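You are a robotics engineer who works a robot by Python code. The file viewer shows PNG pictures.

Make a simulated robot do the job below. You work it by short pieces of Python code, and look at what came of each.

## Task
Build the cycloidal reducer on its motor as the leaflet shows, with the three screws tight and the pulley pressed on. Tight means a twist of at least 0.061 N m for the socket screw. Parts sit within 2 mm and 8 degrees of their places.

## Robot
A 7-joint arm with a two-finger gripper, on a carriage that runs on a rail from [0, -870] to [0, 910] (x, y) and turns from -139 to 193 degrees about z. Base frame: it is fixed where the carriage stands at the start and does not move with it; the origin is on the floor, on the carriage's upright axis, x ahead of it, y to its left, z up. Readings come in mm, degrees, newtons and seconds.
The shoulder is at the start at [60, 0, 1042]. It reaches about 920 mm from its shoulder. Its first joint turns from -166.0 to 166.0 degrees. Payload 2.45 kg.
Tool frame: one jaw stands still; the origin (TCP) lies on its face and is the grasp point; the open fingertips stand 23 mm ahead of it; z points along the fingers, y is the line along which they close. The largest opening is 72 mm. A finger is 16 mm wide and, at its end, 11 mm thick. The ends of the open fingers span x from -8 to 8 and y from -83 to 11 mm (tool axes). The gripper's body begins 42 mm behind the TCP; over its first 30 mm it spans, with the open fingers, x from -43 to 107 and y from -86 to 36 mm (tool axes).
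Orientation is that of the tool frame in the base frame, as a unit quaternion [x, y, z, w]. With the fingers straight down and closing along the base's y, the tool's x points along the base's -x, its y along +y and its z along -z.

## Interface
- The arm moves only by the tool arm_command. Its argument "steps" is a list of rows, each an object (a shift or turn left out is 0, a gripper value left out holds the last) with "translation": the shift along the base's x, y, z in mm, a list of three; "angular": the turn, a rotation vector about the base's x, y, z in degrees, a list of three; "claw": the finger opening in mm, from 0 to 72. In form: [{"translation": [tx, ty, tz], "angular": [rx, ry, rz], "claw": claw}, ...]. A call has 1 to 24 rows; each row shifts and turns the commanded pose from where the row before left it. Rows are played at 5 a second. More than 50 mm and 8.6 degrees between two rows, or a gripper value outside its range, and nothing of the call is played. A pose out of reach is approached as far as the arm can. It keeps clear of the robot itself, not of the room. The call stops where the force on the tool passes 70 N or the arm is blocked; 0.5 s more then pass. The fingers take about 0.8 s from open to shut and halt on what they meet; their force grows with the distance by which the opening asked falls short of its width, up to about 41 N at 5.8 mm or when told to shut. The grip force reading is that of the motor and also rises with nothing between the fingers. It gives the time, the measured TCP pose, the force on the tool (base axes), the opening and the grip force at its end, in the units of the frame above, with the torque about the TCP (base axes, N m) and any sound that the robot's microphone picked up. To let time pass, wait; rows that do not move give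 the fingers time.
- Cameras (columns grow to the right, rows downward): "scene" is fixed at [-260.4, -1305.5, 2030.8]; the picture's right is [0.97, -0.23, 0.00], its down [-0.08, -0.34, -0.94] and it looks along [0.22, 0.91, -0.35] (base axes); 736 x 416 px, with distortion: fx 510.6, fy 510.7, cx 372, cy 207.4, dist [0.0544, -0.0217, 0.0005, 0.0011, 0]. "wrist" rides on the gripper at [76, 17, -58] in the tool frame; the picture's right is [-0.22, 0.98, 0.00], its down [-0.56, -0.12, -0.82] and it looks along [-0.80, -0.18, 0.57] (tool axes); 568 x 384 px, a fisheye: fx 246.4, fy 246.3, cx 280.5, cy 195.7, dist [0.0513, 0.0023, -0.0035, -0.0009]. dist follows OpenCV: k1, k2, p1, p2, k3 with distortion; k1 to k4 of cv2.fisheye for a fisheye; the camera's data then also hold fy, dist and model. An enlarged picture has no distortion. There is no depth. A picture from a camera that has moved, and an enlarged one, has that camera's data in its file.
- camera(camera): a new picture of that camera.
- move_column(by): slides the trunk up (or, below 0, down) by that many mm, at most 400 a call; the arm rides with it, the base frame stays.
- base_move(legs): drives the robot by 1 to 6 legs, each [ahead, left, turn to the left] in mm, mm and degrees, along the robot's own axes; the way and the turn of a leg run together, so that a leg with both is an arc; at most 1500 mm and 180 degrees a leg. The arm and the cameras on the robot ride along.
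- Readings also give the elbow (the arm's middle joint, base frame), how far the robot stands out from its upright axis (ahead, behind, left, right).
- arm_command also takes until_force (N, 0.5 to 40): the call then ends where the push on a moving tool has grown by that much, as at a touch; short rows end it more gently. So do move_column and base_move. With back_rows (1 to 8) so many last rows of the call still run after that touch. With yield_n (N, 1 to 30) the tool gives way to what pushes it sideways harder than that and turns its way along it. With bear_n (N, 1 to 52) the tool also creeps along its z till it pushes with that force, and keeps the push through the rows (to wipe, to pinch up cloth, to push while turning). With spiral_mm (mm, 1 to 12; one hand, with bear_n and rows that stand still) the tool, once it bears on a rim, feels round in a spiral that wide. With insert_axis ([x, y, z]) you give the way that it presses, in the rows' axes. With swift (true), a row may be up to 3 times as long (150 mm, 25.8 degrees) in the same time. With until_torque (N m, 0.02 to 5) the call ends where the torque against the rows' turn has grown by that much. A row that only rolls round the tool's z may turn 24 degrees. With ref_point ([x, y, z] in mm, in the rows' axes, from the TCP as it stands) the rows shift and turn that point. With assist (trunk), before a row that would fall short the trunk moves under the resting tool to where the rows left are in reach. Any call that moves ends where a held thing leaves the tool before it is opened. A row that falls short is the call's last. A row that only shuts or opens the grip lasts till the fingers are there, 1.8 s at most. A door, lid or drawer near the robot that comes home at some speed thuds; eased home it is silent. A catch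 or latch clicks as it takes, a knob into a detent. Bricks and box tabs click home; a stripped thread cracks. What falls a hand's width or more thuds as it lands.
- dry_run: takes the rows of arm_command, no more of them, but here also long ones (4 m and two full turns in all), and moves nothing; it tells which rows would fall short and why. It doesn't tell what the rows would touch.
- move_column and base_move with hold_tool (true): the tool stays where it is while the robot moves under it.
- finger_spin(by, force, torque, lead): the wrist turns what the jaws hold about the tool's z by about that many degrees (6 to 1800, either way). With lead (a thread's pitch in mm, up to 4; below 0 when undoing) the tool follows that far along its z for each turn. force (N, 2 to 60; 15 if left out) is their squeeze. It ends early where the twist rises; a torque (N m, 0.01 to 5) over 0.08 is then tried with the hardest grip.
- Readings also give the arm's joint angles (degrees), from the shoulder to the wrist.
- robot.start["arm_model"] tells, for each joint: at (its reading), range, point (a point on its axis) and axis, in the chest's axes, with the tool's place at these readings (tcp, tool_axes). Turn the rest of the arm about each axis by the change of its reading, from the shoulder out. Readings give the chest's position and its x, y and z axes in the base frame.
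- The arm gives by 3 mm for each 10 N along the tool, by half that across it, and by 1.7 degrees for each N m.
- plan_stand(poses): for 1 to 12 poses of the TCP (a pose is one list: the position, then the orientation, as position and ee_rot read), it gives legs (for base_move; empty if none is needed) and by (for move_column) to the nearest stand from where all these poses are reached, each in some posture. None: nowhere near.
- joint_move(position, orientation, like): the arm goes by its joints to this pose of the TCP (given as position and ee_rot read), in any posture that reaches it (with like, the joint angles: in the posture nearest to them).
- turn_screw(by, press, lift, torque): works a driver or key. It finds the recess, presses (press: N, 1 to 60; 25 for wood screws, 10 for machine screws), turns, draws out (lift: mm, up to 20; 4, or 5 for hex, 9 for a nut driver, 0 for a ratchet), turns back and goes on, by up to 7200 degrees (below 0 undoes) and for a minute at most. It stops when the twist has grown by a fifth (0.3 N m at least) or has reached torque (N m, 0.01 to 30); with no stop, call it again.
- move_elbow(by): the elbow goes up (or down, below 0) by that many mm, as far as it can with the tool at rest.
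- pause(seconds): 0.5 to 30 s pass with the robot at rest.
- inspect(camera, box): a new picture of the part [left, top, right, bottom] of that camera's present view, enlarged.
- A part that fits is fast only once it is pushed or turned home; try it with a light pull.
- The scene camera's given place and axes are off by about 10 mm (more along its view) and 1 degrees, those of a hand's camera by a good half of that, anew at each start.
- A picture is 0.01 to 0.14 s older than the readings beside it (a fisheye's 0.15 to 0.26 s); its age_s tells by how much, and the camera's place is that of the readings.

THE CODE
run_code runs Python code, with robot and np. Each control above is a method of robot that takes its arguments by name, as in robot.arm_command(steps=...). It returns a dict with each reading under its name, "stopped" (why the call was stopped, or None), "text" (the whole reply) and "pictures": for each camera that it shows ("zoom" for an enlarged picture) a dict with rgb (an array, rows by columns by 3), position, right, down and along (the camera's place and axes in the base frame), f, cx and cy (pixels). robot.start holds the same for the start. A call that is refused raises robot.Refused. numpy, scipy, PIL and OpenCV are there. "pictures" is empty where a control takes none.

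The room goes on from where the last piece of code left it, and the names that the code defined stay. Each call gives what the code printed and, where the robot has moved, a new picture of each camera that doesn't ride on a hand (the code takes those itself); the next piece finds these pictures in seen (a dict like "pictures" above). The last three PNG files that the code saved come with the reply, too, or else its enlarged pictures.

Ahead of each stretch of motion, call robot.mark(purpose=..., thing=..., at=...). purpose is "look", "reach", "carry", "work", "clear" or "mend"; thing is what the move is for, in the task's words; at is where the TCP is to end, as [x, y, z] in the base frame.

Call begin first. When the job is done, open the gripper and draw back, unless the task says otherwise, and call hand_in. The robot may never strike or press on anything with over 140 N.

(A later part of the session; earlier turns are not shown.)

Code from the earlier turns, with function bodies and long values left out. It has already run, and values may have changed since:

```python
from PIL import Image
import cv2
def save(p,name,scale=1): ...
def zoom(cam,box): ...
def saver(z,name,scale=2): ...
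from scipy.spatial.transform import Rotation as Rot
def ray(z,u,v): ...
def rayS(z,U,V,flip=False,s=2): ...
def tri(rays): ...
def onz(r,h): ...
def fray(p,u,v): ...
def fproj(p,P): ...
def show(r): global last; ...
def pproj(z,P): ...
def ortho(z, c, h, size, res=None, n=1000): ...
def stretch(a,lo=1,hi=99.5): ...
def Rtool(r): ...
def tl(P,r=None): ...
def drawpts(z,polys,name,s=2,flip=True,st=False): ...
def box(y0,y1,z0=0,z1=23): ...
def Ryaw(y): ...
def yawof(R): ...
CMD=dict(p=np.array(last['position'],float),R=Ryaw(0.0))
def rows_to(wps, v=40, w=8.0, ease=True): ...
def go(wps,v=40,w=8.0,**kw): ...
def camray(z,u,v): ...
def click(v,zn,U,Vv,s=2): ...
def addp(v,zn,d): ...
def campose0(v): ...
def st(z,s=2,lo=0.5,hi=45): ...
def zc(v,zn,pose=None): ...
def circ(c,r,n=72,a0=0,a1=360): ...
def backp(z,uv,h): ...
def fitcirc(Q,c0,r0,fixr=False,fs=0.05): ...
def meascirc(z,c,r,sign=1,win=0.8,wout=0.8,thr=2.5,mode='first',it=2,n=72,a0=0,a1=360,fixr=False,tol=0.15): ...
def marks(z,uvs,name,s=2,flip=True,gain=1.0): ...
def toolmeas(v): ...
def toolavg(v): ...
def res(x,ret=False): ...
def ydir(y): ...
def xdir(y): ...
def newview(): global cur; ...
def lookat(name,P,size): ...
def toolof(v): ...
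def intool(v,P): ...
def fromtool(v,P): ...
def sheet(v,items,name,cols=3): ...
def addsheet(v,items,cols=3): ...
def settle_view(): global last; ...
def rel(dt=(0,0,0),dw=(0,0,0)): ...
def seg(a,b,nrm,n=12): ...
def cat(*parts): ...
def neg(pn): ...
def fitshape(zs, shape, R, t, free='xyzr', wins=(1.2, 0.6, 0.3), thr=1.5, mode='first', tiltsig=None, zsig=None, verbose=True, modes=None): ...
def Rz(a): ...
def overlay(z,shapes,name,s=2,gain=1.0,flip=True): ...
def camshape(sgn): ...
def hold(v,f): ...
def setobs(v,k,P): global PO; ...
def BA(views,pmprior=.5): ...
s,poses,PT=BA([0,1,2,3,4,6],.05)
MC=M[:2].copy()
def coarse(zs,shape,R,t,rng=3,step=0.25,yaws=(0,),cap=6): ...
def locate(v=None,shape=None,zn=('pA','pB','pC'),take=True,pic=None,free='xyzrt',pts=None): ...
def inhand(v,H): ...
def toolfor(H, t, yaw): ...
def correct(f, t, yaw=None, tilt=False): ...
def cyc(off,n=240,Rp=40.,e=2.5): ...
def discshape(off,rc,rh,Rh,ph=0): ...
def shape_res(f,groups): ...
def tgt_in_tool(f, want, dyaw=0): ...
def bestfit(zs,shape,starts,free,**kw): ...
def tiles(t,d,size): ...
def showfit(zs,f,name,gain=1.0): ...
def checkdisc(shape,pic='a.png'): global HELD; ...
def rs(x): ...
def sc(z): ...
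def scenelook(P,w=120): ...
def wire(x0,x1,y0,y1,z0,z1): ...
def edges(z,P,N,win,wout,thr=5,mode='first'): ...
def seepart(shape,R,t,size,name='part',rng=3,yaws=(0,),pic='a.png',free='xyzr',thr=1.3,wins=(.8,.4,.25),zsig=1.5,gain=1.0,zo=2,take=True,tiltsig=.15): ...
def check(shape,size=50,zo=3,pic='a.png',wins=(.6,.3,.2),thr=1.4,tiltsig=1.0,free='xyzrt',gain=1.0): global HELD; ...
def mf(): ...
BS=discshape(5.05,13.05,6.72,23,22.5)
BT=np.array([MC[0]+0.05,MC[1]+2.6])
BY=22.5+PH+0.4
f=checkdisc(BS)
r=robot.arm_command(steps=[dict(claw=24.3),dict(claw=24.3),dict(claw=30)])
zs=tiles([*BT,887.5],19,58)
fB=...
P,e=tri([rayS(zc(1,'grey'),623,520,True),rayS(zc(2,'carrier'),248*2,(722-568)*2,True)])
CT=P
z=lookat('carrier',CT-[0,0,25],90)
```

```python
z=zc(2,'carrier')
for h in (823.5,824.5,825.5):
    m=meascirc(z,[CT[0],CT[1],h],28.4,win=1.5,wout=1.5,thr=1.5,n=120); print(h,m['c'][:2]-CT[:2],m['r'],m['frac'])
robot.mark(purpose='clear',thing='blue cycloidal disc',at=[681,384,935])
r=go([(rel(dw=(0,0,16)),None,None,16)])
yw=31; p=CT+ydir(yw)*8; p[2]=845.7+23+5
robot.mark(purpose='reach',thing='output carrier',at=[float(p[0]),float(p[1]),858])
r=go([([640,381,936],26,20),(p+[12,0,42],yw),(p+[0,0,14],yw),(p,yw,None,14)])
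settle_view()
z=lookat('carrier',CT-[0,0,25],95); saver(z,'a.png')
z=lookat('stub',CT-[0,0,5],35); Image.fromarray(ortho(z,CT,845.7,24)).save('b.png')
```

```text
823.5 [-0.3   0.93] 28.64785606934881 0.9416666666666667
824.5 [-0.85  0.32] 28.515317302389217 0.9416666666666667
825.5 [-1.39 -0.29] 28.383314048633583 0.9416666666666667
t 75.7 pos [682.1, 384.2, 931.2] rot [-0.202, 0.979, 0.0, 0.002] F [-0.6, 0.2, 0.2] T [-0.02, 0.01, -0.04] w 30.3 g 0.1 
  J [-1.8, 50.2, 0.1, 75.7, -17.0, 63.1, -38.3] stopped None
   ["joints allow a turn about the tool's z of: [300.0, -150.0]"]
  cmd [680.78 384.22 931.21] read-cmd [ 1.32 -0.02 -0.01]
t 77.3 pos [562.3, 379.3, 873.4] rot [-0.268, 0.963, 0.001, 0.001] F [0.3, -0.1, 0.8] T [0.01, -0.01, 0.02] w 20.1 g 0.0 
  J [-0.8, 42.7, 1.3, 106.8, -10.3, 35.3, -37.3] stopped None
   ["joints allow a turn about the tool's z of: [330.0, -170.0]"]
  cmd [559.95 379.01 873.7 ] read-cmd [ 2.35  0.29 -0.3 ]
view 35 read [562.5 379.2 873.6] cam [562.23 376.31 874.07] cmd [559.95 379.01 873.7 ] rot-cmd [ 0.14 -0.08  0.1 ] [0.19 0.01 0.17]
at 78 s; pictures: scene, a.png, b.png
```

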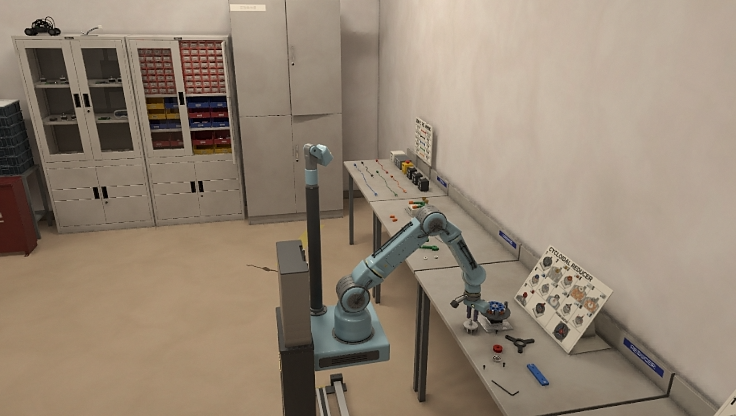

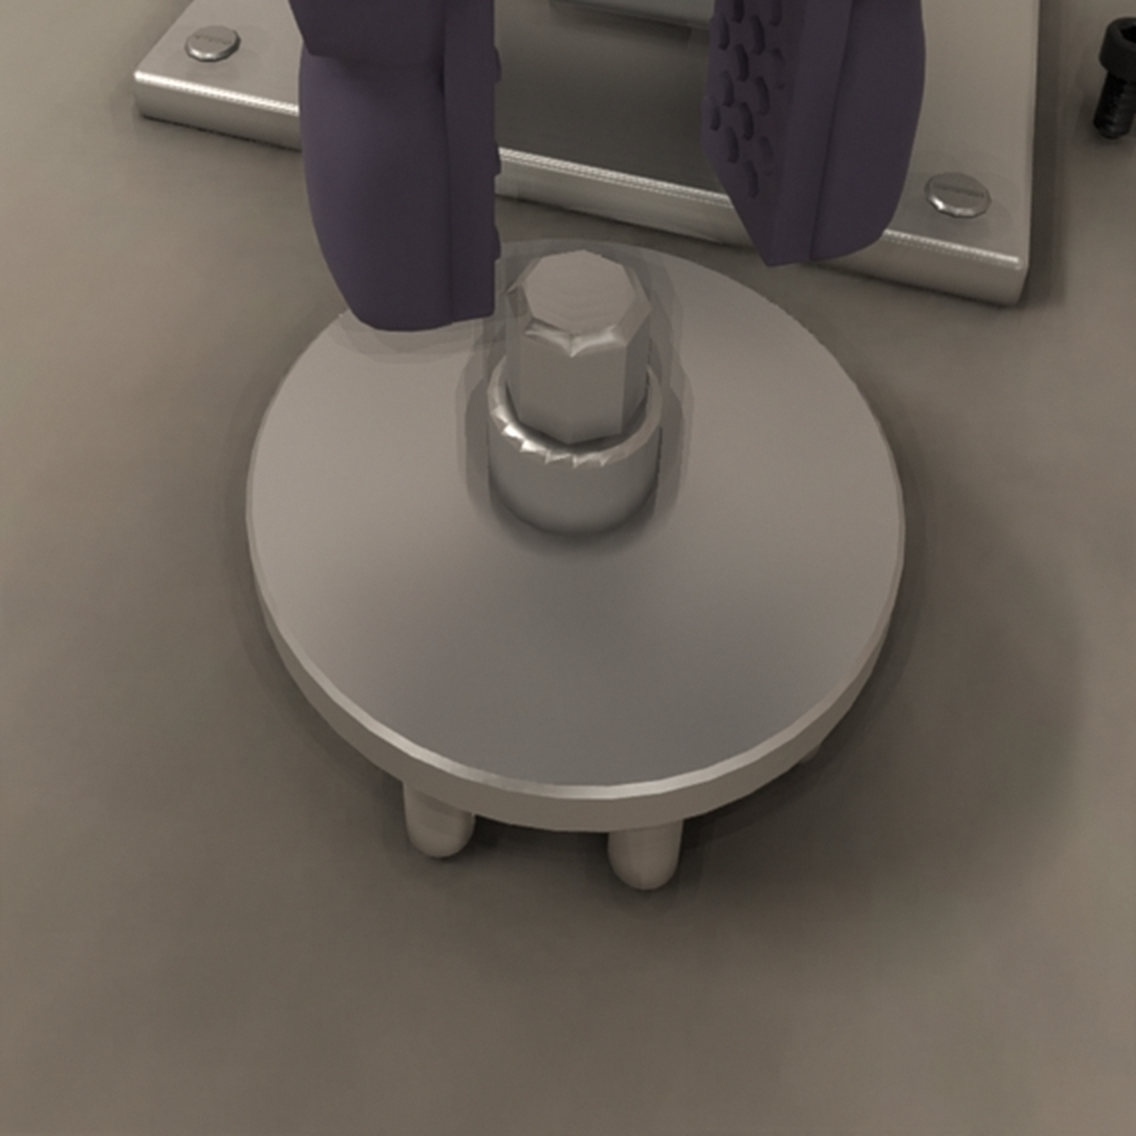

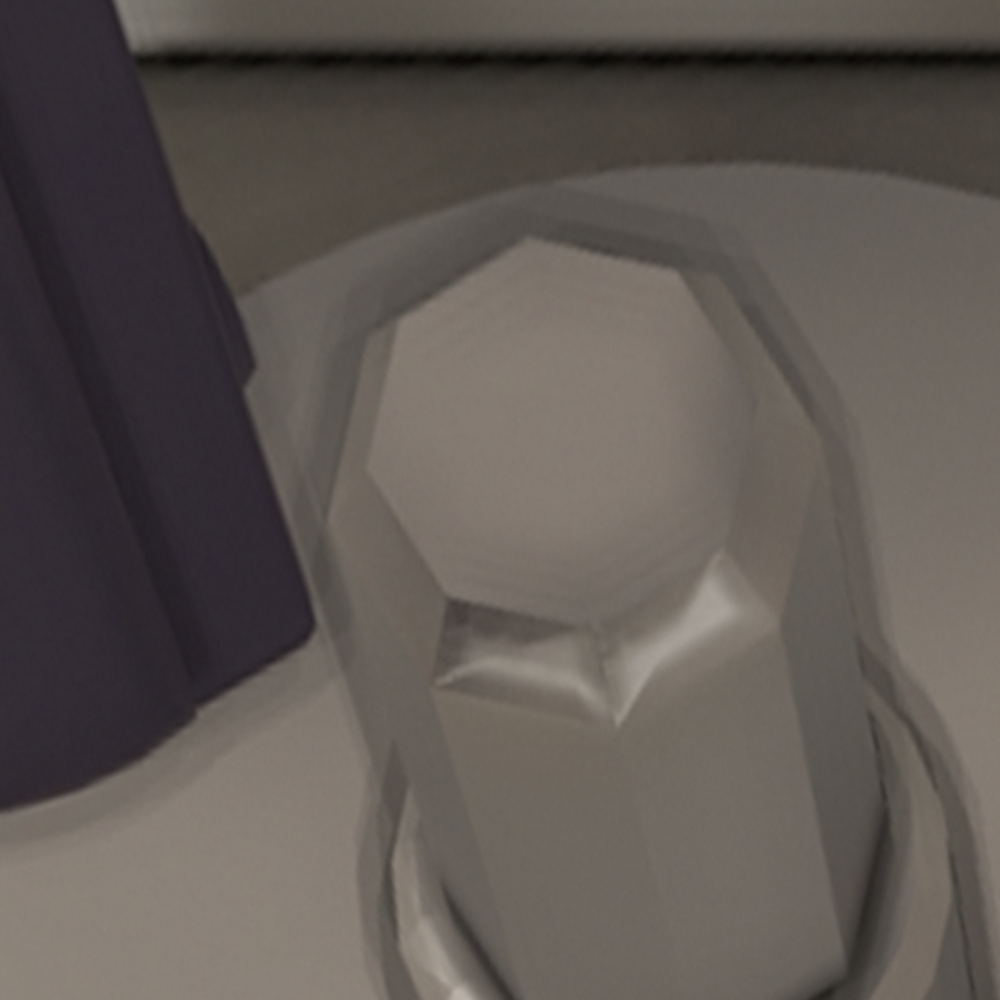

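```python
def poly(n,rv,z=0,ph=22.5,k=10,sgn=1):
    out=[]
    for i in range(n):
        a0,a1=np.radians(ph+360/n*(i-1)),np.radians(ph+360/n*i); am=(a0+a1)/2
        A=np.array([rv*np.cos(a0),rv*np.sin(a0),z]);B=np.array([rv*np.cos(a1),rv*np.sin(a1),z])
        out.append(seg(A+(B-A)*.15,A+(B-A)*.85,[sgn*np.cos(am),sgn*np.sin(am),0],k))
    return cat(*out)
z=zc(35,'carrier'); FL=circ([0,0,0],28.4,160)
ff=bestfit(z,FL,[(np.eye(3),np.array([564.5+a,370.5+b,825.3])) for a in (-1,0,1) for b in (-1,0,1)],'xyz',wins=(1.5,.8,.4,.25),thr=1.5)
zs_=zc(35,'stub'); oc=np.array([CT[0]+(500-434)*.024,CT[1]-(562.5-500)*.024,845.7]); d=oc-zs_['position']
sline=np.dot(ff['t'][:2]-zs_['position'][:2],d[:2])/np.dot(d[:2],d[:2]); top=zs_['position']+sline*d; print('stub top',top,'above flange',top[2]-ff['t'][2],'rv',4.77*sline)
HO=top[2]-ff['t'][2]; CS=cat(FL,poly(8,4.77*sline,HO))
fc=bestfit([z,zs_],CS,[(Rz(32.1),ff['t'])],'xyzr',wins=(.4,.25),thr=1.2); print(intool(35,fc['t']))
zp=lookat('pins',fc['t']+fc['R']@[-21,8,-21],45)
a=ortho(zp,fc['t'][:2]+[-20,0],803,50,n=1000)
for k in range(8):
    q=fc['t']+fc['R']@[23*np.cos(k*np.pi/4),23*np.sin(k*np.pi/4),0]; u=499.5-(q[1]-fc['t'][1])*20; v=499.5-(q[0]-fc['t'][0]+20)*20; cv2.circle(a,(int(round(u)),int(round(v))),60,(0,255,0),1)
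Image.fromarray(a).save('a.png')
```

```text
best fit t [563.62 370.11 825.85] tilt [0. 0.] yaw 0.00 in 134 / 137 rms 0.031 [118. 118. 119. 119. 118. 118. 118. 119. 118.]
stub top [563.61 370.15 847.89] above flange 22.045251384534822 rv 4.654470838654814
best fit t [563.61 370.13 825.87] tilt [0. 0.] yaw 32.19 in 311 / 320 rms 0.040 [254.]
[ 2.98 -7.27 47.95]
at 78 s; pictures: a.png
```

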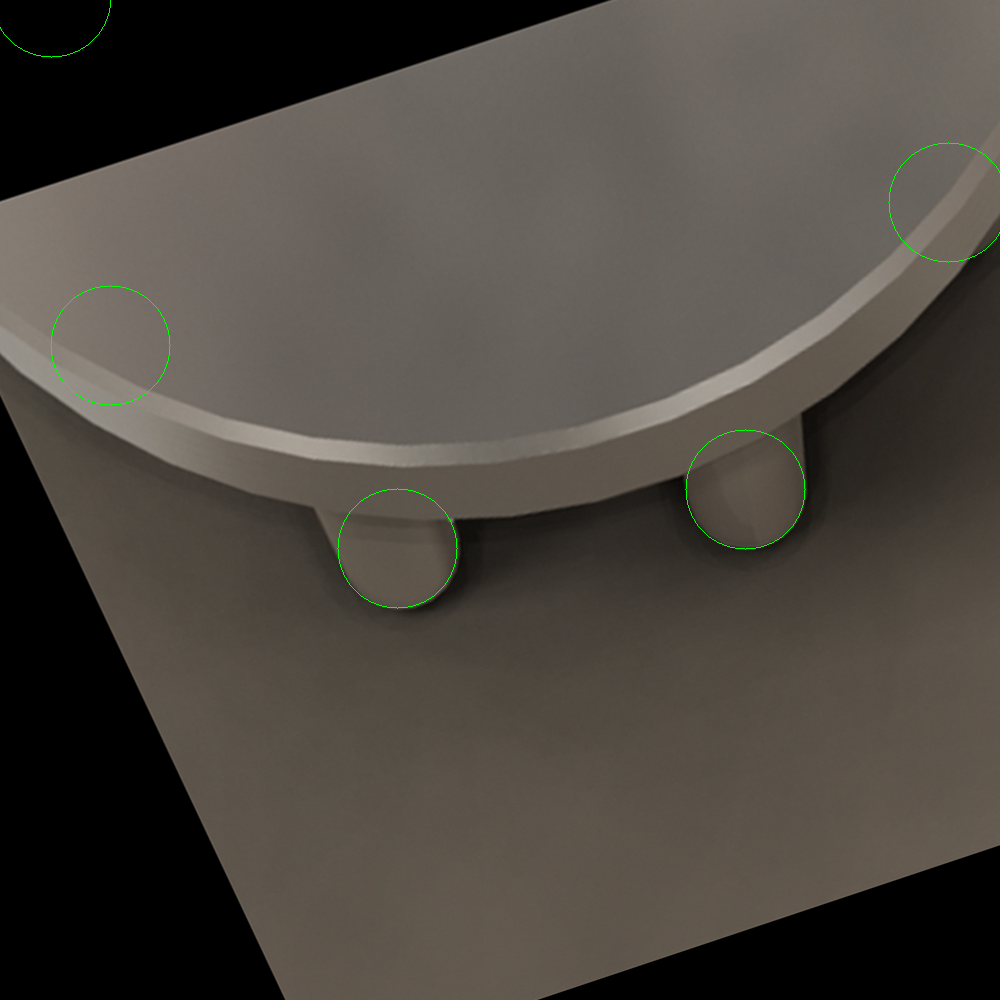

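```python
p,R=tgt_in_tool(fc,[0,-6.6,34.3],dyaw=fc['yaw']-yawof(toolof(cur)[0]))
r=go([(p+[0,0,10],R,None,5),(p,R,None,4)],until_force=4)
if not r['stopped']:
    r=go([(CMD['p'],None,5.5)])
    settle_view(); 
    t0=fromtool(cur,[0,-4.8,34.3]); f=seepart(CS,fc['R'],t0,95,free='xyzrt',rng=2,tiltsig=.5,zo=-5); HELD=hold(cur,f)
```

```text
t 79.0 pos [558.9, 377.1, 860.1] rot [-0.278, 0.961, 0.003, 0.001] F [-0.8, -0.6, 1.1] T [-0.04, -0.01, 0.01] w 20.1 g 0.1 
  J [-0.3, 44.0, 1.5, 107.3, -10.2, 33.2, -37.5] stopped None
   ["joints allow a turn about the tool's z of: [330.0, -170.0]"]
  cmd [557.65 376.87 860.05] read-cmd [1.25 0.23 0.05]
t 79.8 pos [558.9, 377.0, 860.2] rot [-0.278, 0.961, 0.003, 0.001] F [0.0, 0.2, 0.4] T [-0.01, 0.01, -0.03] w 10.1 g 30.7 
  J [-0.3, 44.0, 1.5, 107.3, -10.2, 33.2, -37.5] stopped None
   ['mean force: [0.2, -0.31, 0.07]', "joints allow a turn about the tool's z of: [330.0, -170.0]"]
  cmd [557.65 376.87 860.05] read-cmd [1.25 0.13 0.15]
view 36 read [558.9 377.  860.2] cam [559.05 375.41 860.84] cmd [557.65 376.87 860.05] rot-cmd [ 0.36 -0.02  0.22] [ 0.28 -0.02  0.09]
best fit t [561.82 372.04 825.46] tilt [-0.35 -0.34] yaw 32.28 in 158 / 181 rms 0.042 [129. 128. 128.  66. 125. 128.]
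  in tool [-0.08 -5.2  35.04] yaw rel 0.08
in hand [-0.08 -5.2  35.04] yaw rel 0.07905502240522821
at 80 s; pictures: scene, a.png
```

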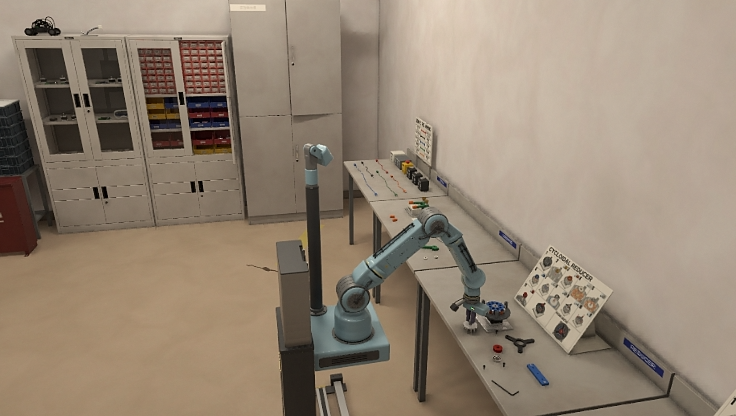

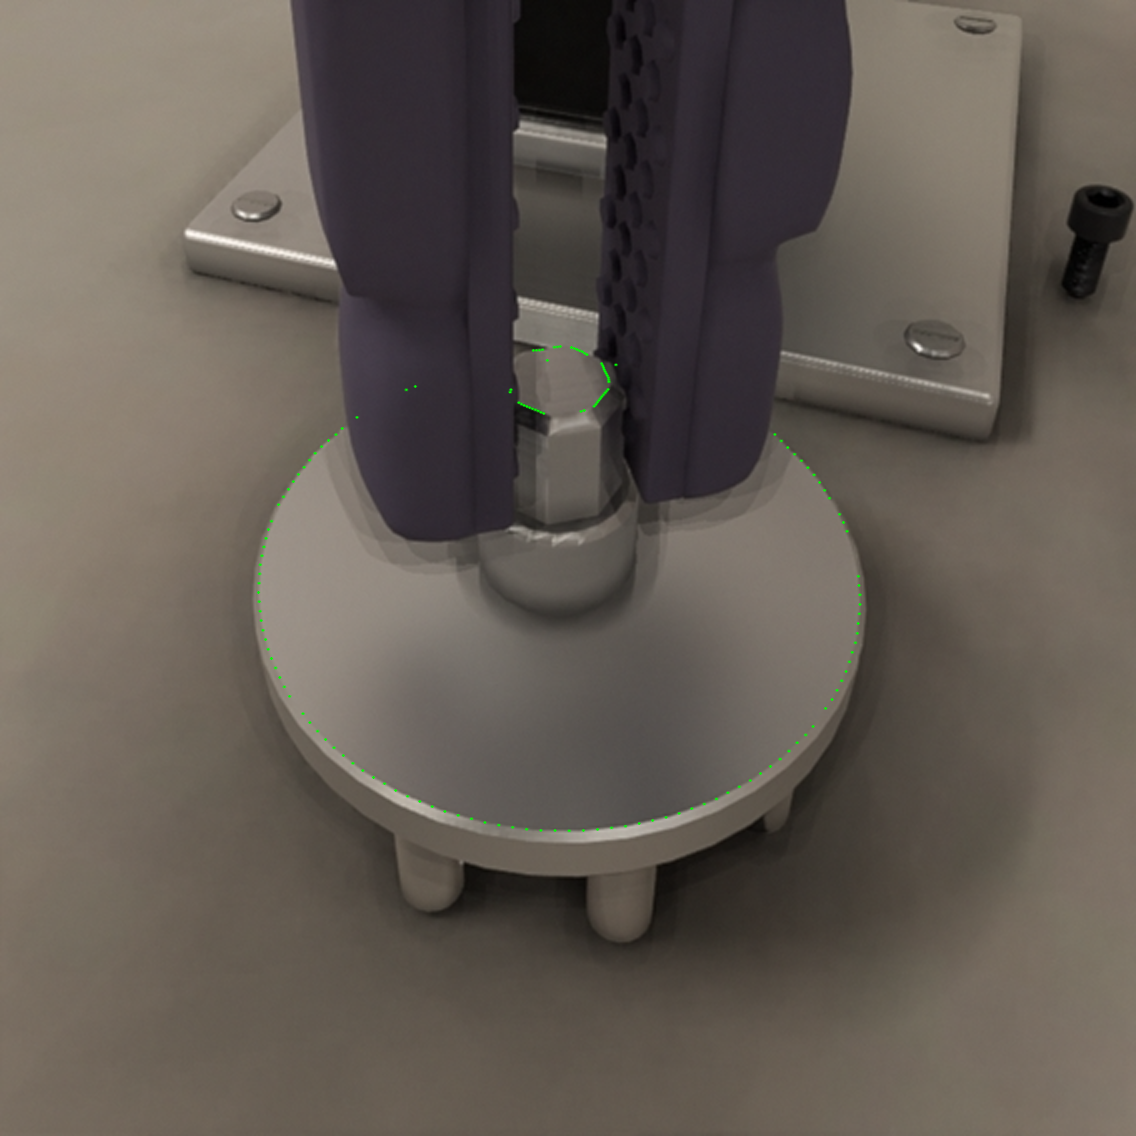

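```python
CY=1.8
robot.mark(purpose='carry',thing='output carrier',at=[678,397,928])
p,yw=toolfor(HELD,[*MC,914.0],CY); print(p,yw)
off=np.array([-0.9,-0.5,-0.5])
r=go([(rel(dw=(0,0,12)),None,None,12),([560,378,945],26,None,35),([590,383,974],18),(p+off+[-12,-1,22],yw-.15),(p+off+[0,0,9],yw-.15,None,20),(p+off,yw-.15,None,9)])
settle_view(); locate(pic='b.png'); f=check(CS,100,zo=0,thr=1.3); print('off',f['t'][:2]-MC,f['yaw']-CY)
```

```text
[677.95 396.74 949.04] 1.7202357831569401
t 82.9 pos [679.8, 396.9, 946.4] rot [-0.018, 1.0, 0.003, 0.001] F [-0.3, 0.6, -1.4] T [0.04, -0.03, -0.03] w 10.1 g 30.7 
  J [-6.4, 48.9, -6.2, 75.6, -11.8, 65.3, -20.5] stopped None
   ["joints allow a turn about the tool's z of: [280.0, -180.0]"]
  cmd [677.05 396.24 948.54] read-cmd [ 2.75  0.66 -2.14]
view 37 read [679.6 396.8 946.6] cam [680.27 395.39 949.12] cmd [677.05 396.24 948.54] rot-cmd [0.23 0.   0.61] [ 0.15 -0.04  0.32]
motor seen at [ 0.6  -1.36 -0.27] [-0.24  0.07 -0.01] in [88, 87] rms 0.048
  tool at [679.27 397.24 948.16] cmd-true [-2.22 -1.    0.38] yaw 2.05 tilt [ 0.43 -0.09  0.  ]
best fit t [679.55 392.32 913.16] tilt [-0.13 -0.28] yaw 1.74 in 150 / 160 rms 0.048 [116.]
in hand [-0.04 -5.18 34.96] yaw rel -0.3092098112783741
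off [1.37 0.78] -0.06104943067636137
at 83 s; pictures: scene, b.png, a.png
```

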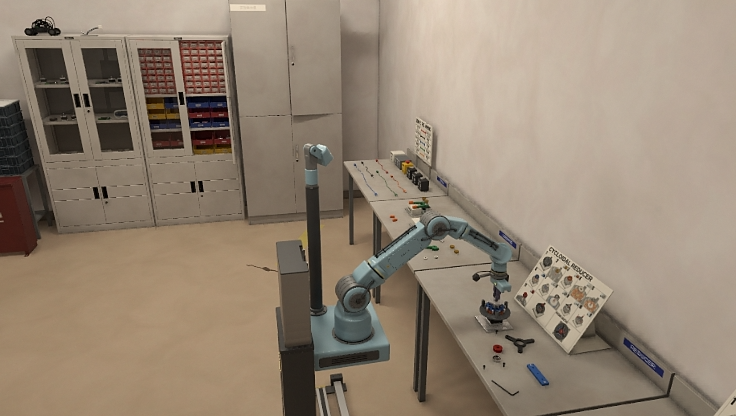

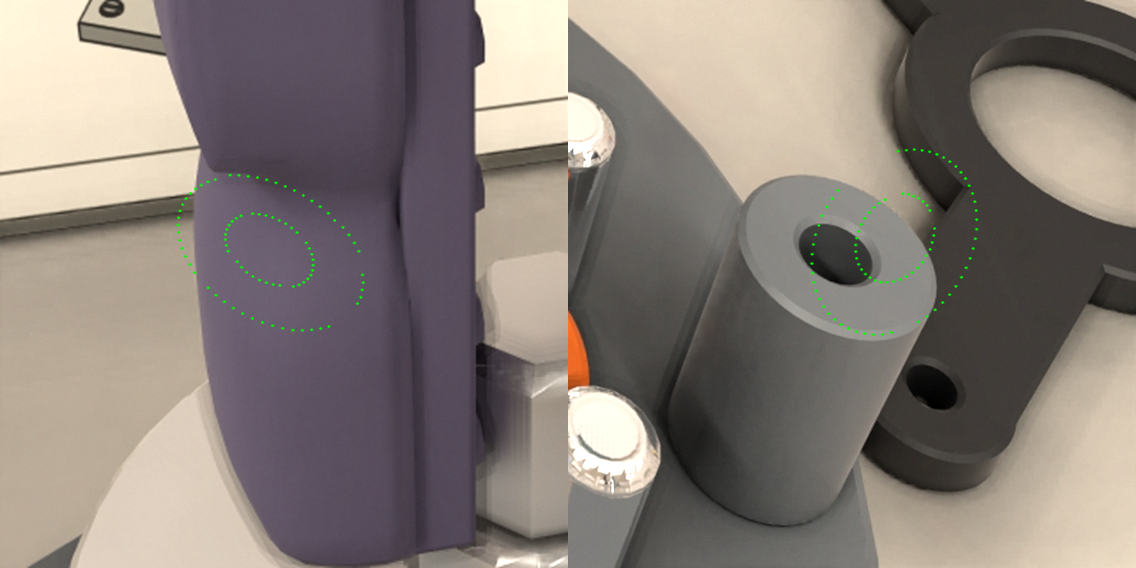

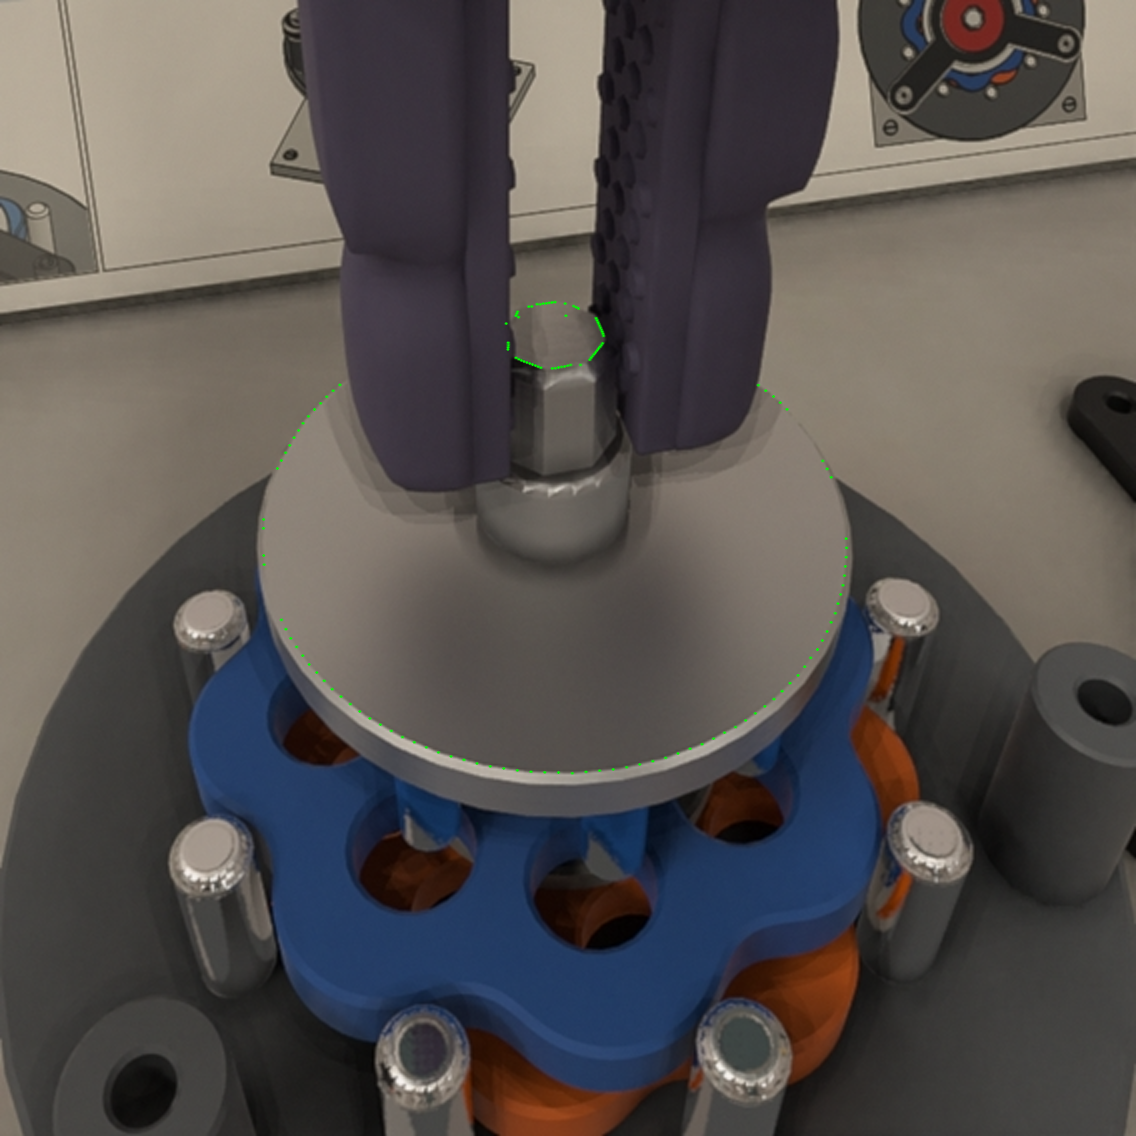

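```python
r=go([(CMD['p']+[-1.1,-0.6,-1],None),(CMD['p']+[-1.1,-0.6,-8],None,None,2.4)],until_force=3)
settle_view(); locate(); f=check(CS,100,zo=0,thr=1.3); print('off',f['t'][:2]-MC,f['yaw']-CY,mf())
```

```text
t 84.7 pos [676.6, 394.1, 941.2] rot [-0.019, 1.0, 0.003, 0.0] F [0.8, 1.1, -1.8] T [0.0, -0.01, -0.01] w 10.1 g 30.5 
  J [-6.2, 49.1, -6.1, 76.5, -11.4, 63.9, -20.4] stopped None
   ["joints allow a turn about the tool's z of: [280.0, -180.0]"]
  cmd [675.95 395.64 940.54] read-cmd [ 0.65 -1.54  0.66]
view 38 read [676.6 394.1 940.9] cam [677.56 394.13 941.89] cmd [675.95 395.64 940.54] rot-cmd [0.23 0.   0.61] [0.16 0.05 0.27]
motor seen at [-0.36 -1.39 -0.  ] [-0.15  0.45 -0.02] in [5, 85, 92] rms 0.047
  tool at [677.08 395.39 941.4 ] cmd-true [-1.13  0.25 -0.86] yaw 2.03 tilt [ 0.35 -0.42  0.  ]
best fit t [677.56 390.42 906.33] tilt [-0.14 -0.53] yaw 1.38 in 134 / 146 rms 0.038 [112.]
in hand [-0.04 -5.19 35.04] yaw rel -0.6429759369864647
off [-0.62 -1.12] -0.4176625029414678 ['mean force: [-0.19, 0.06, -0.72]']
at 85 s; pictures: scene, a.png
```

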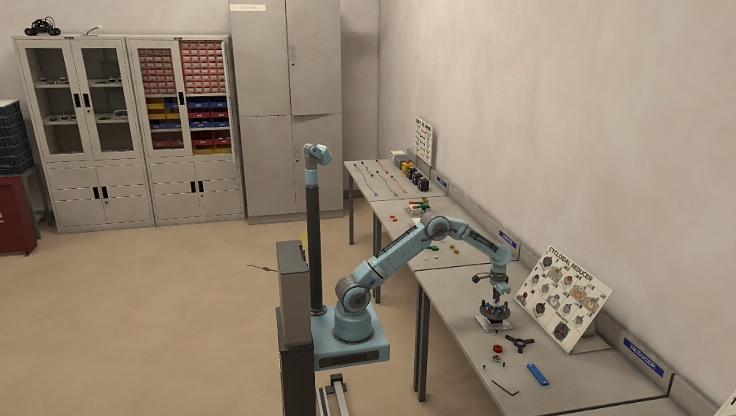

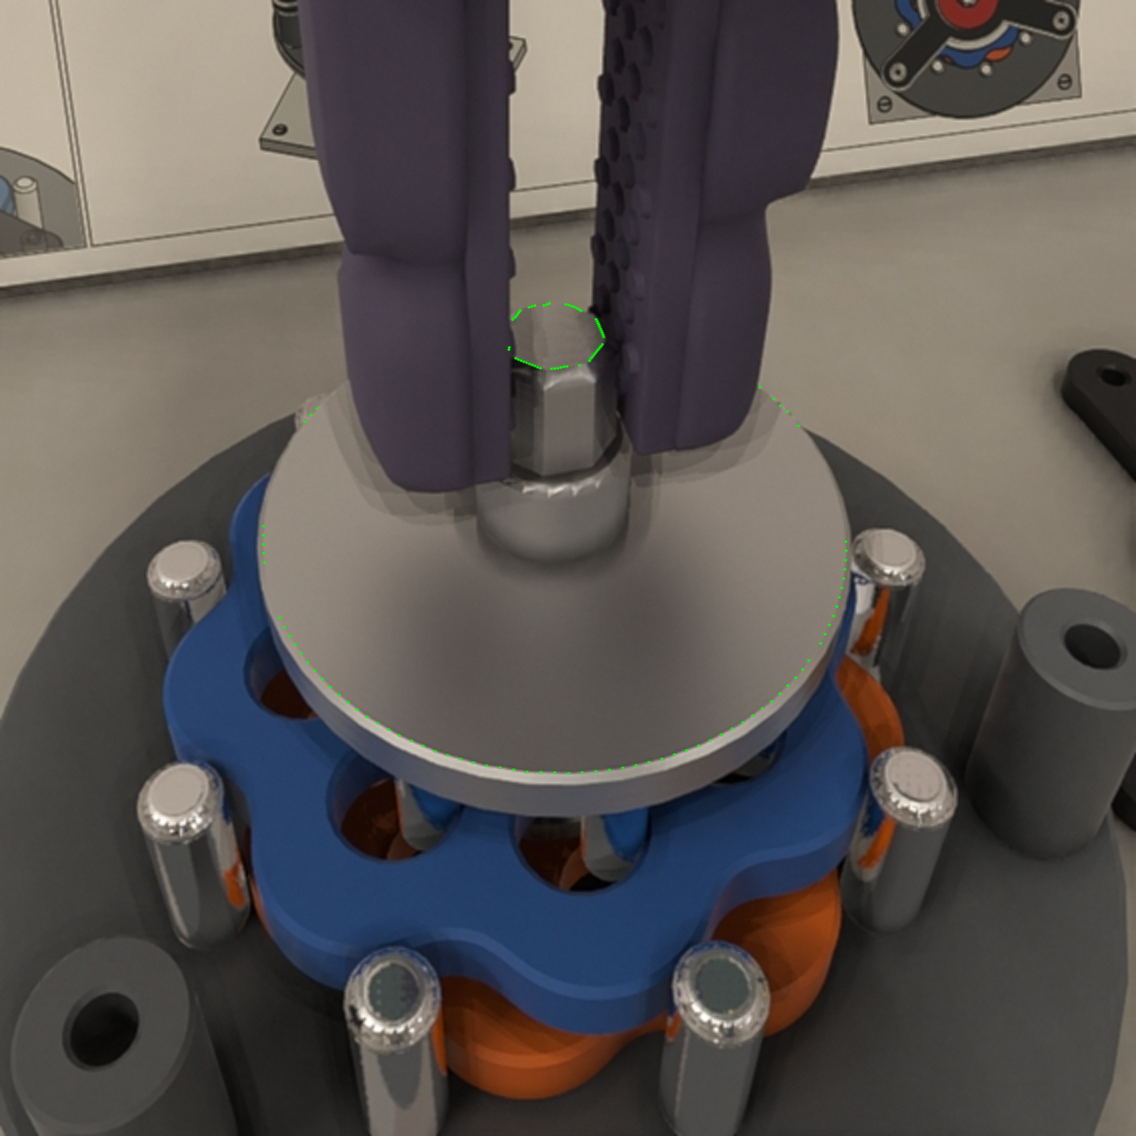

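```python
q=CMD['p']+[0.55,0.55,0]
r=go([(q+[0,0,-1],None),(q+[0,0,-14.4],None,None,2.2)],until_force=4)
settle_view(); locate(); f=check(CS,100,zo=0,thr=1.3); print('off',f['t'][:2]-MC,f['yaw']-CY,mf())
```

```text
t 87.7 pos [678.6, 395.1, 927.9] rot [-0.019, 1.0, 0.002, 0.0] F [-0.5, -0.9, 1.3] T [0.02, 0.0, -0.03] w 10.1 g 30.1 
  J [-6.2, 50.2, -5.9, 76.8, -10.8, 62.3, -19.7] stopped stopped in row 8: the force on the tool changed by as much as was asked; the commanded pose now lies on the row's line, as far along as the tool got
   ["joints allow a turn about the tool's z of: [280.0, -180.0]", "stopped in row 8: the force on the tool changed by as much as was asked; the commanded pose now lies on the row's line, as far along as the tool got"]
  cmd [678.6 395.1 927.9] read-cmd [ 2.1  -1.09  1.76]
view 39 read [678.5 394.6 927.9] cam [677.39 395.68 928.68] cmd [678.6 395.1 927.9] rot-cmd [0.34 0.   0.61] [ 0.32 -0.05  0.41]
motor seen at [-0.01 -1.5  -0.47] [-0.16  0.41 -0.02] in [84, 92] rms 0.046
  tool at [677.71 396.55 928.77] cmd-true [ 0.89 -1.45 -0.87] yaw 2.10 tilt [ 0.49 -0.43  0.  ]
best fit t [678.2  391.71 893.79] tilt [ 0.05 -0.63] yaw 1.15 in 143 / 154 rms 0.041 [117.]
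in hand [-0.04 -5.14 34.94] yaw rel -0.9567768189281332
off [0.02 0.17] -0.6528581744848587 ['mean force: [0.23, 0.26, -0.15]']
at 88 s; pictures: scene, a.png
```

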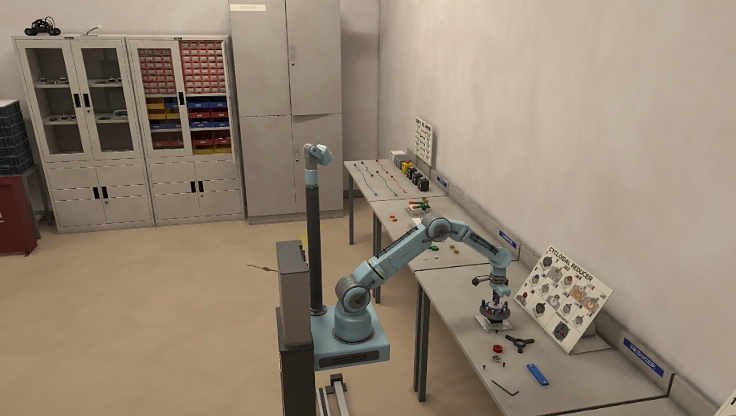

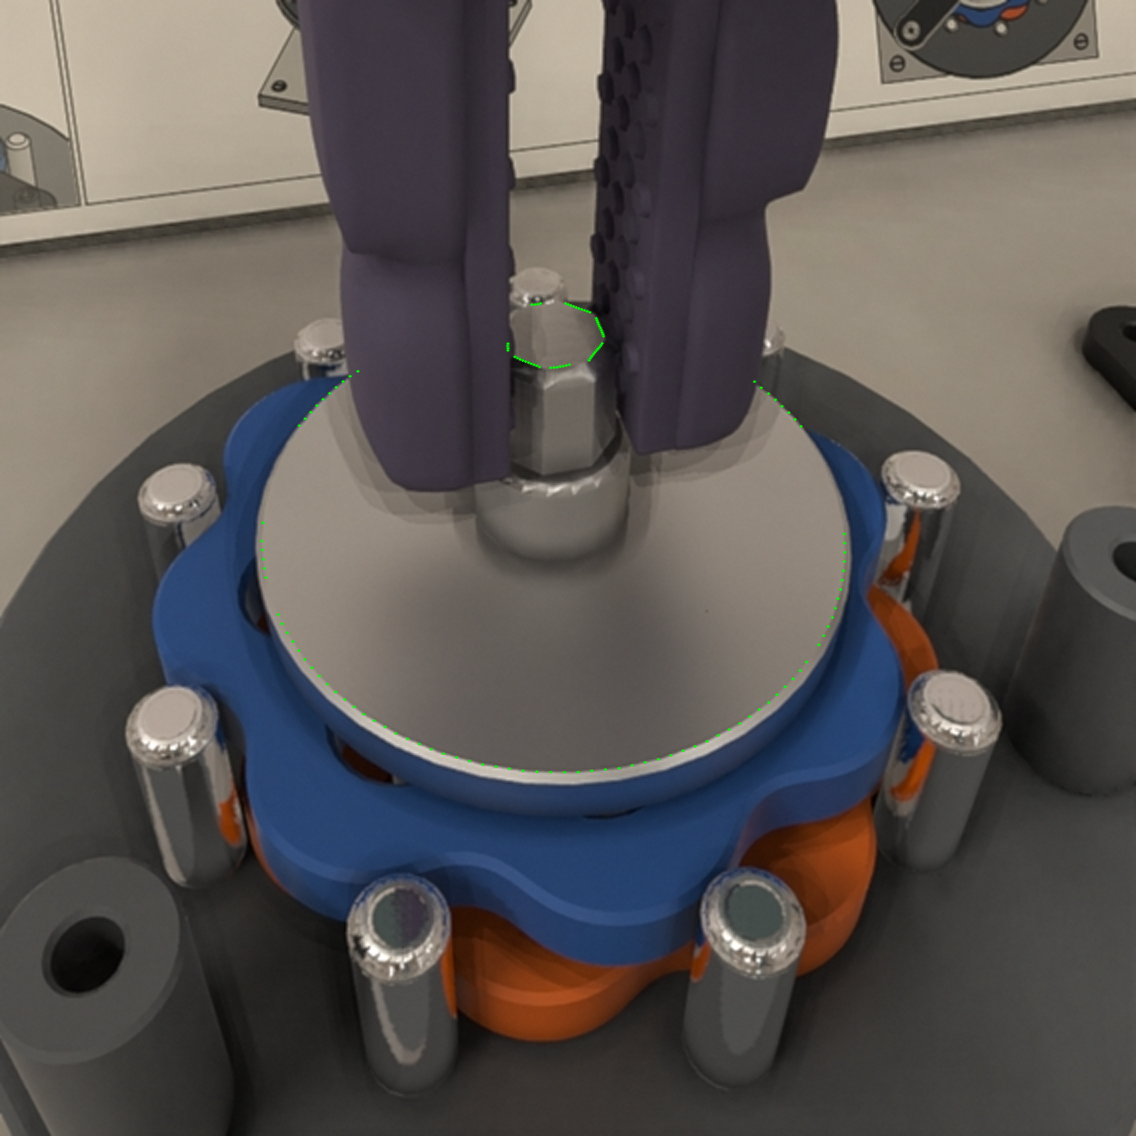

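```python
CMD['p']=np.array([q[0],q[1],927.9])
def go(wps,v=40,w=8.0,**kw):
    rows,p,R=rows_to(wps,v,w); p0=CMD['p'].copy(); R0_=CMD['R'].copy()
    for i in range(0,len(rows),24):
        r=robot.arm_command(steps=rows[i:i+24],**kw)
        if r['stopped']: break
    show(r)
    if r['stopped']:
        import re
        k=int(re.search(r'row (\d+)',r['stopped']).group(1))-1+i
        a=p0+sum([np.array(x['translation']) for x in rows[:max(k-2,0)]],np.zeros(3)); b=p0+sum([np.array(x['translation']) for x in rows[:k+1]],np.zeros(3))
        d=np.array(rows[k]['translation']); d=d/(np.linalg.norm(d)+1e-9)
        CMD['p']=b+d*min(0,np.dot(np.array(r['position'])-b,d))
        Rr=R0_
        for x in rows[:k+1]: Rr=Rot.from_rotvec(x['angular'],degrees=True).as_matrix()@Rr
        CMD['R']=Rr
    else: CMD['p']=p;CMD['R']=R
    print('  cmd',CMD['p'],'read-cmd',np.array(r['position'])-CMD['p'])
    return r
z=zc(6,'bearing'); m1=meascirc(z,PT['be'],13.3,win=1,wout=1,mode='max'); m2=meascirc(z,PT['be'],10,-1,win=1,wout=1,mode='max'); print(m1['c'],m1['r'],m1['frac'],m2['c'],m2['r'],m2['frac'])
z=zc(2,'bearing'); m3=meascirc(z,PT['be'],13.3,win=1,wout=1,mode='max'); m4=meascirc(z,PT['be'],10,-1,win=1,wout=1,mode='max'); print(m3['c'],m3['r'],m3['frac'],m4['c'],m4['r'],m4['frac'])
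BES=cat(circ([0,0,0],(m1['r']+m3['r'])/2,100),neg(circ([0,0,0],(m2['r']+m4['r'])/2,80)))
robot.mark(purpose='clear',thing='output carrier',at=[677,398,950])
r=go([(rel(),None,18),(rel((0,1.5,0),(0,0,.5)),None,18),(rel((0,1.5,0),(0,0,8)),None,18),(rel((0,1.5,0),(0,0,26)),None,25,18)])
yw=-32; p=m3['c']+ydir(yw)*18; p[2]=810.5+23+5
robot.mark(purpose='reach',thing='ball bearing',at=[float(p[0]),float(p[1]),828])
r=go([([650,320,952],-8,39),(p+[6,25,65],yw),(p+[0,0,20],yw),(p,yw,None,10)])
settle_view(); f=seepart(BES,np.eye(3),m3['c'],60,free='xyz',thr=4)
```

```text
[582.26 163.32 810.58] 13.368938270580074 1.0 [582.26 163.32 810.58] 10.055003467839272 1.0
[582.19 162.65 810.58] 13.409305744512627 1.0 [582.2  162.65 810.58] 10.08431275844475 1.0
t 89.7 pos [677.4, 395.8, 953.4] rot [-0.017, 1.0, -0.001, 0.0] F [0.1, 2.0, -0.6] T [0.03, -0.01, -0.03] w 25.2 g 0.2 
  J [-6.7, 48.2, -6.4, 75.8, -12.4, 66.0, -20.4] stopped None
   ["joints allow a turn about the tool's z of: [280.0, -180.0]"]
  cmd [676.46 397.68 953.9 ] read-cmd [ 0.94 -1.88 -0.5 ]
t 92.3 pos [592.4, 177.9, 840.2] rot [0.274, 0.962, 0.0, 0.002] F [0.1, -0.2, -0.1] T [0.02, 0.01, -0.01] w 39.3 g 0.0 
  J [12.0, 52.4, -11.0, 92.6, 4.0, 42.2, -9.8] stopped None
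   ["joints allow a turn about the tool's z of: [270.0, -210.0]"]
  cmd [591.73 177.92 838.5 ] read-cmd [ 0.67 -0.02  1.7 ]
view 40 read [592.5 178.1 840.2] cam [593.14 179.35 840.47] cmd [591.73 177.92 838.5 ] rot-cmd [ 0.19 -0.17  0.31] [-0.03 -0.05  0.14]
best fit t [581.39 161.76 810.57] tilt [0. 0.] yaw 0.00 in 180 / 180 rms 0.018 [172. 172. 173. 172. 172. 172.]
  in tool [  0.82 -20.5   29.72] yaw rel 31.77
at 93 s; pictures: scene, a.png
```

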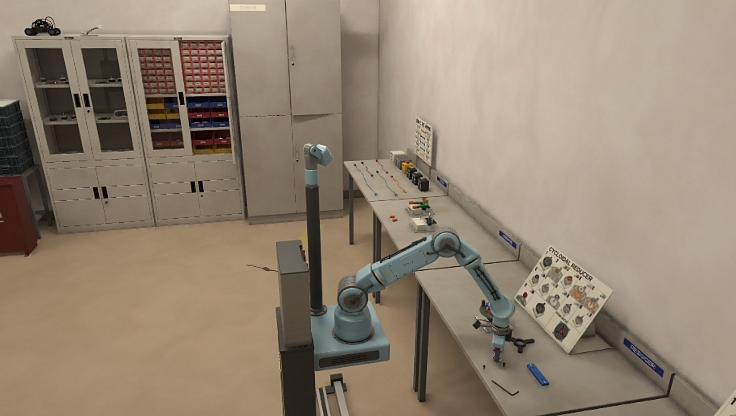

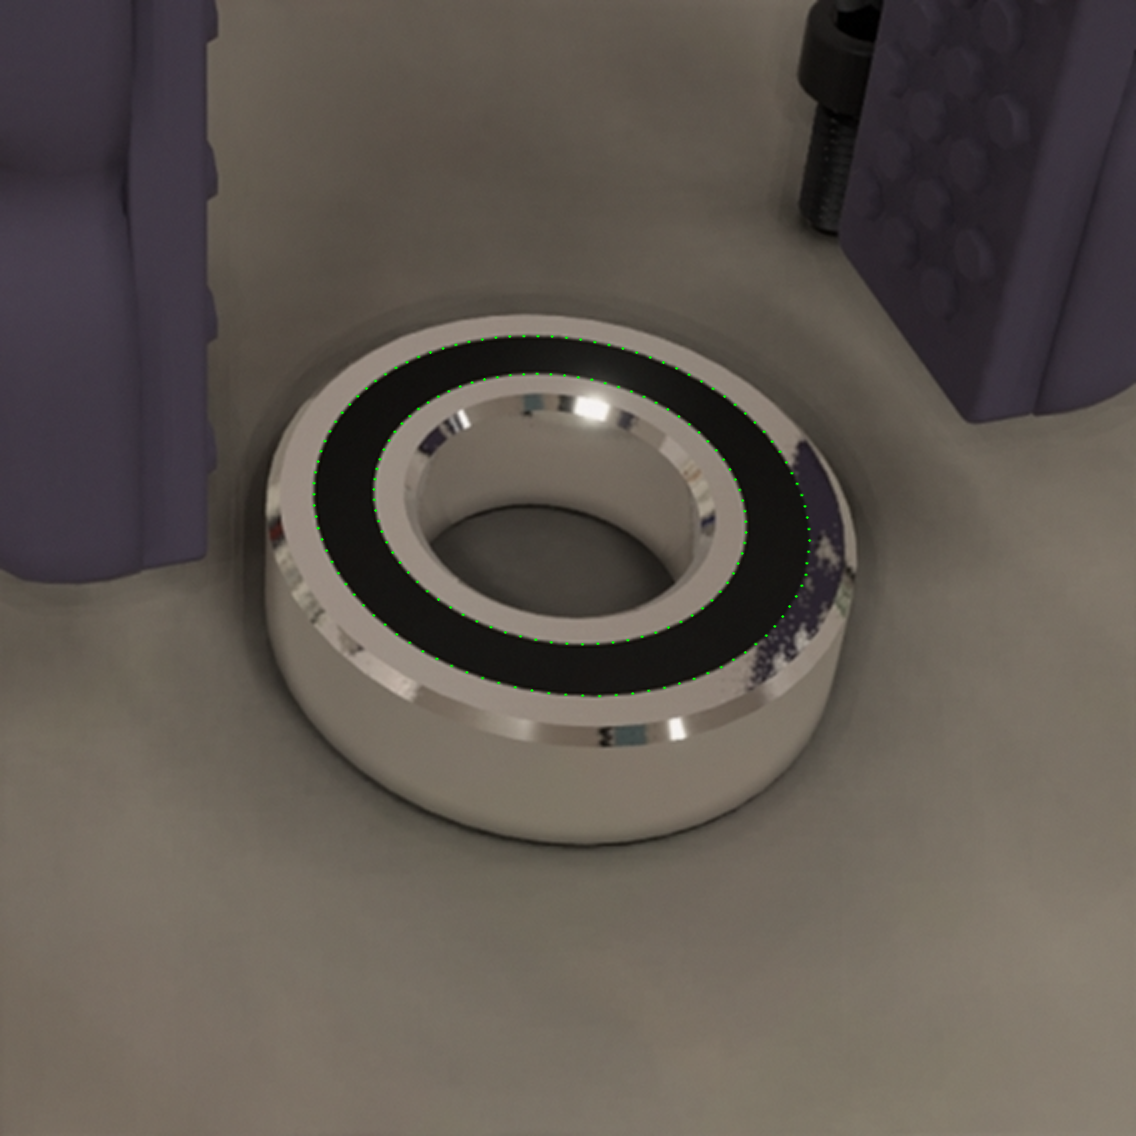

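```python
p,R=tgt_in_tool(f,[0,-17.5,16.0])
r=go([(p+[0,0,7],R,None,7),(p,R,None,3.5)],until_force=4)
if not r['stopped']:
    r=go([(CMD['p'],None,25.5)])
    settle_view(); f=seepart(BES,np.eye(3),fromtool(cur,[0,-15,16]),60,free='xyzt',thr=4,rng=2,tiltsig=.5); HELD=hold(cur,f)
    lookat('pulley',PT['ph'],50)
    if r['width']>29:
        yw=-20; p=np.array([*MC,916+3+9])-Ryaw(yw)@HELD[1]; off=np.array([-1.0,-0.6,-0.5])
        robot.mark(purpose='carry',thing='ball bearing',at=[float(p[0]),float(p[1]),919])
        r=go([(rel(dw=(0,0,14)),None,None,14),([605,205,890],-30),([655,325,965],-24),(p+off+[-3,-10,20],yw),(p+off,yw,None,11)])
        settle_view(); locate(pic='b.png'); f=check(BES,70,thr=4,free='xyzt',pic='c.png',zo=10); print('off',f['t'][:2]-MC)
```

```text
t 94.1 pos [590.4, 175.1, 824.8] rot [0.274, 0.962, 0.001, 0.001] F [0.3, -0.4, 0.3] T [0.04, -0.04, 0.0] w 39.3 g 0.0 
  J [12.8, 53.8, -10.6, 92.7, 4.7, 40.4, -9.9] stopped None
   ["joints allow a turn about the tool's z of: [270.0, -210.0]"]
  cmd [589.48 175.81 824.77] read-cmd [ 0.92 -0.71  0.03]
t 94.9 pos [590.4, 175.0, 824.5] rot [0.274, 0.962, 0.001, 0.001] F [0.2, -0.2, -0.3] T [-0.01, 0.0, 0.0] w 30.3 g 31.9 
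  J [12.8, 53.9, -10.5, 92.7, 4.7, 40.3, -10.0] stopped None
   ['mean force: [0.19, -0.2, -0.07]', "joints allow a turn about the tool's z of: [270.0, -210.0]"]
  cmd [589.48 175.81 824.77] read-cmd [ 0.92 -0.81 -0.27]
view 41 read [590.4 175.  824.5] cam [591.24 175.98 825.13] cmd [589.48 175.81 824.77] rot-cmd [ 0.08 -0.14  0.2 ] [ 0.02 -0.06  0.22]
best fit t [582.01 163.23 810.51] tilt [ 0.09 -0.04] yaw -0.00 in 180 / 180 rms 0.020 [ 54. 170. 170. 170. 170. 170.]
  in tool [  1.04 -15.08  14.28] yaw rel 31.79
in hand [  1.04 -15.08  14.28] yaw rel 31.787156414099876
t 98.2 pos [685.6, 404.0, 942.5] rot [0.173, 0.985, 0.0, -0.002] F [-0.9, 0.3, 0.2] T [0.03, 0.01, 0.04] w 30.3 g 31.6 
  J [-9.7, 50.7, -11.2, 73.6, -7.8, 66.6, -1.3] stopped None
   ["joints allow a turn about the tool's z of: [260.0, -200.0]"]
  cmd [683.32 404.75 941.78] read-cmd [ 2.28 -0.75  0.72]
view 42 read [685.5 403.7 942.7] cam [685.31 403.22 943.43] cmd [683.32 404.75 941.78] rot-cmd [0.04 0.23 0.08] [-0.06  0.11 -0.01]
motor seen at [-0.39 -1.13  0.46] [-0.03 -0.04 -0.13] in [61, 86, 92] rms 0.052
  tool at [685.79 404.59 942.6 ] cmd-true [-2.47  0.16 -0.82] yaw -19.83 tilt [0.01 0.21 0.  ]
best fit t [679.68 390.7  928.25] tilt [0.11 0.26] yaw 11.95 in 180 / 180 rms 0.027 [162.]
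in hand [  0.98 -15.13  14.37] yaw rel 31.7873958690787
off [ 1.5  -0.84]
at 99 s; pictures: scene, a.png, b.png, c.png
```

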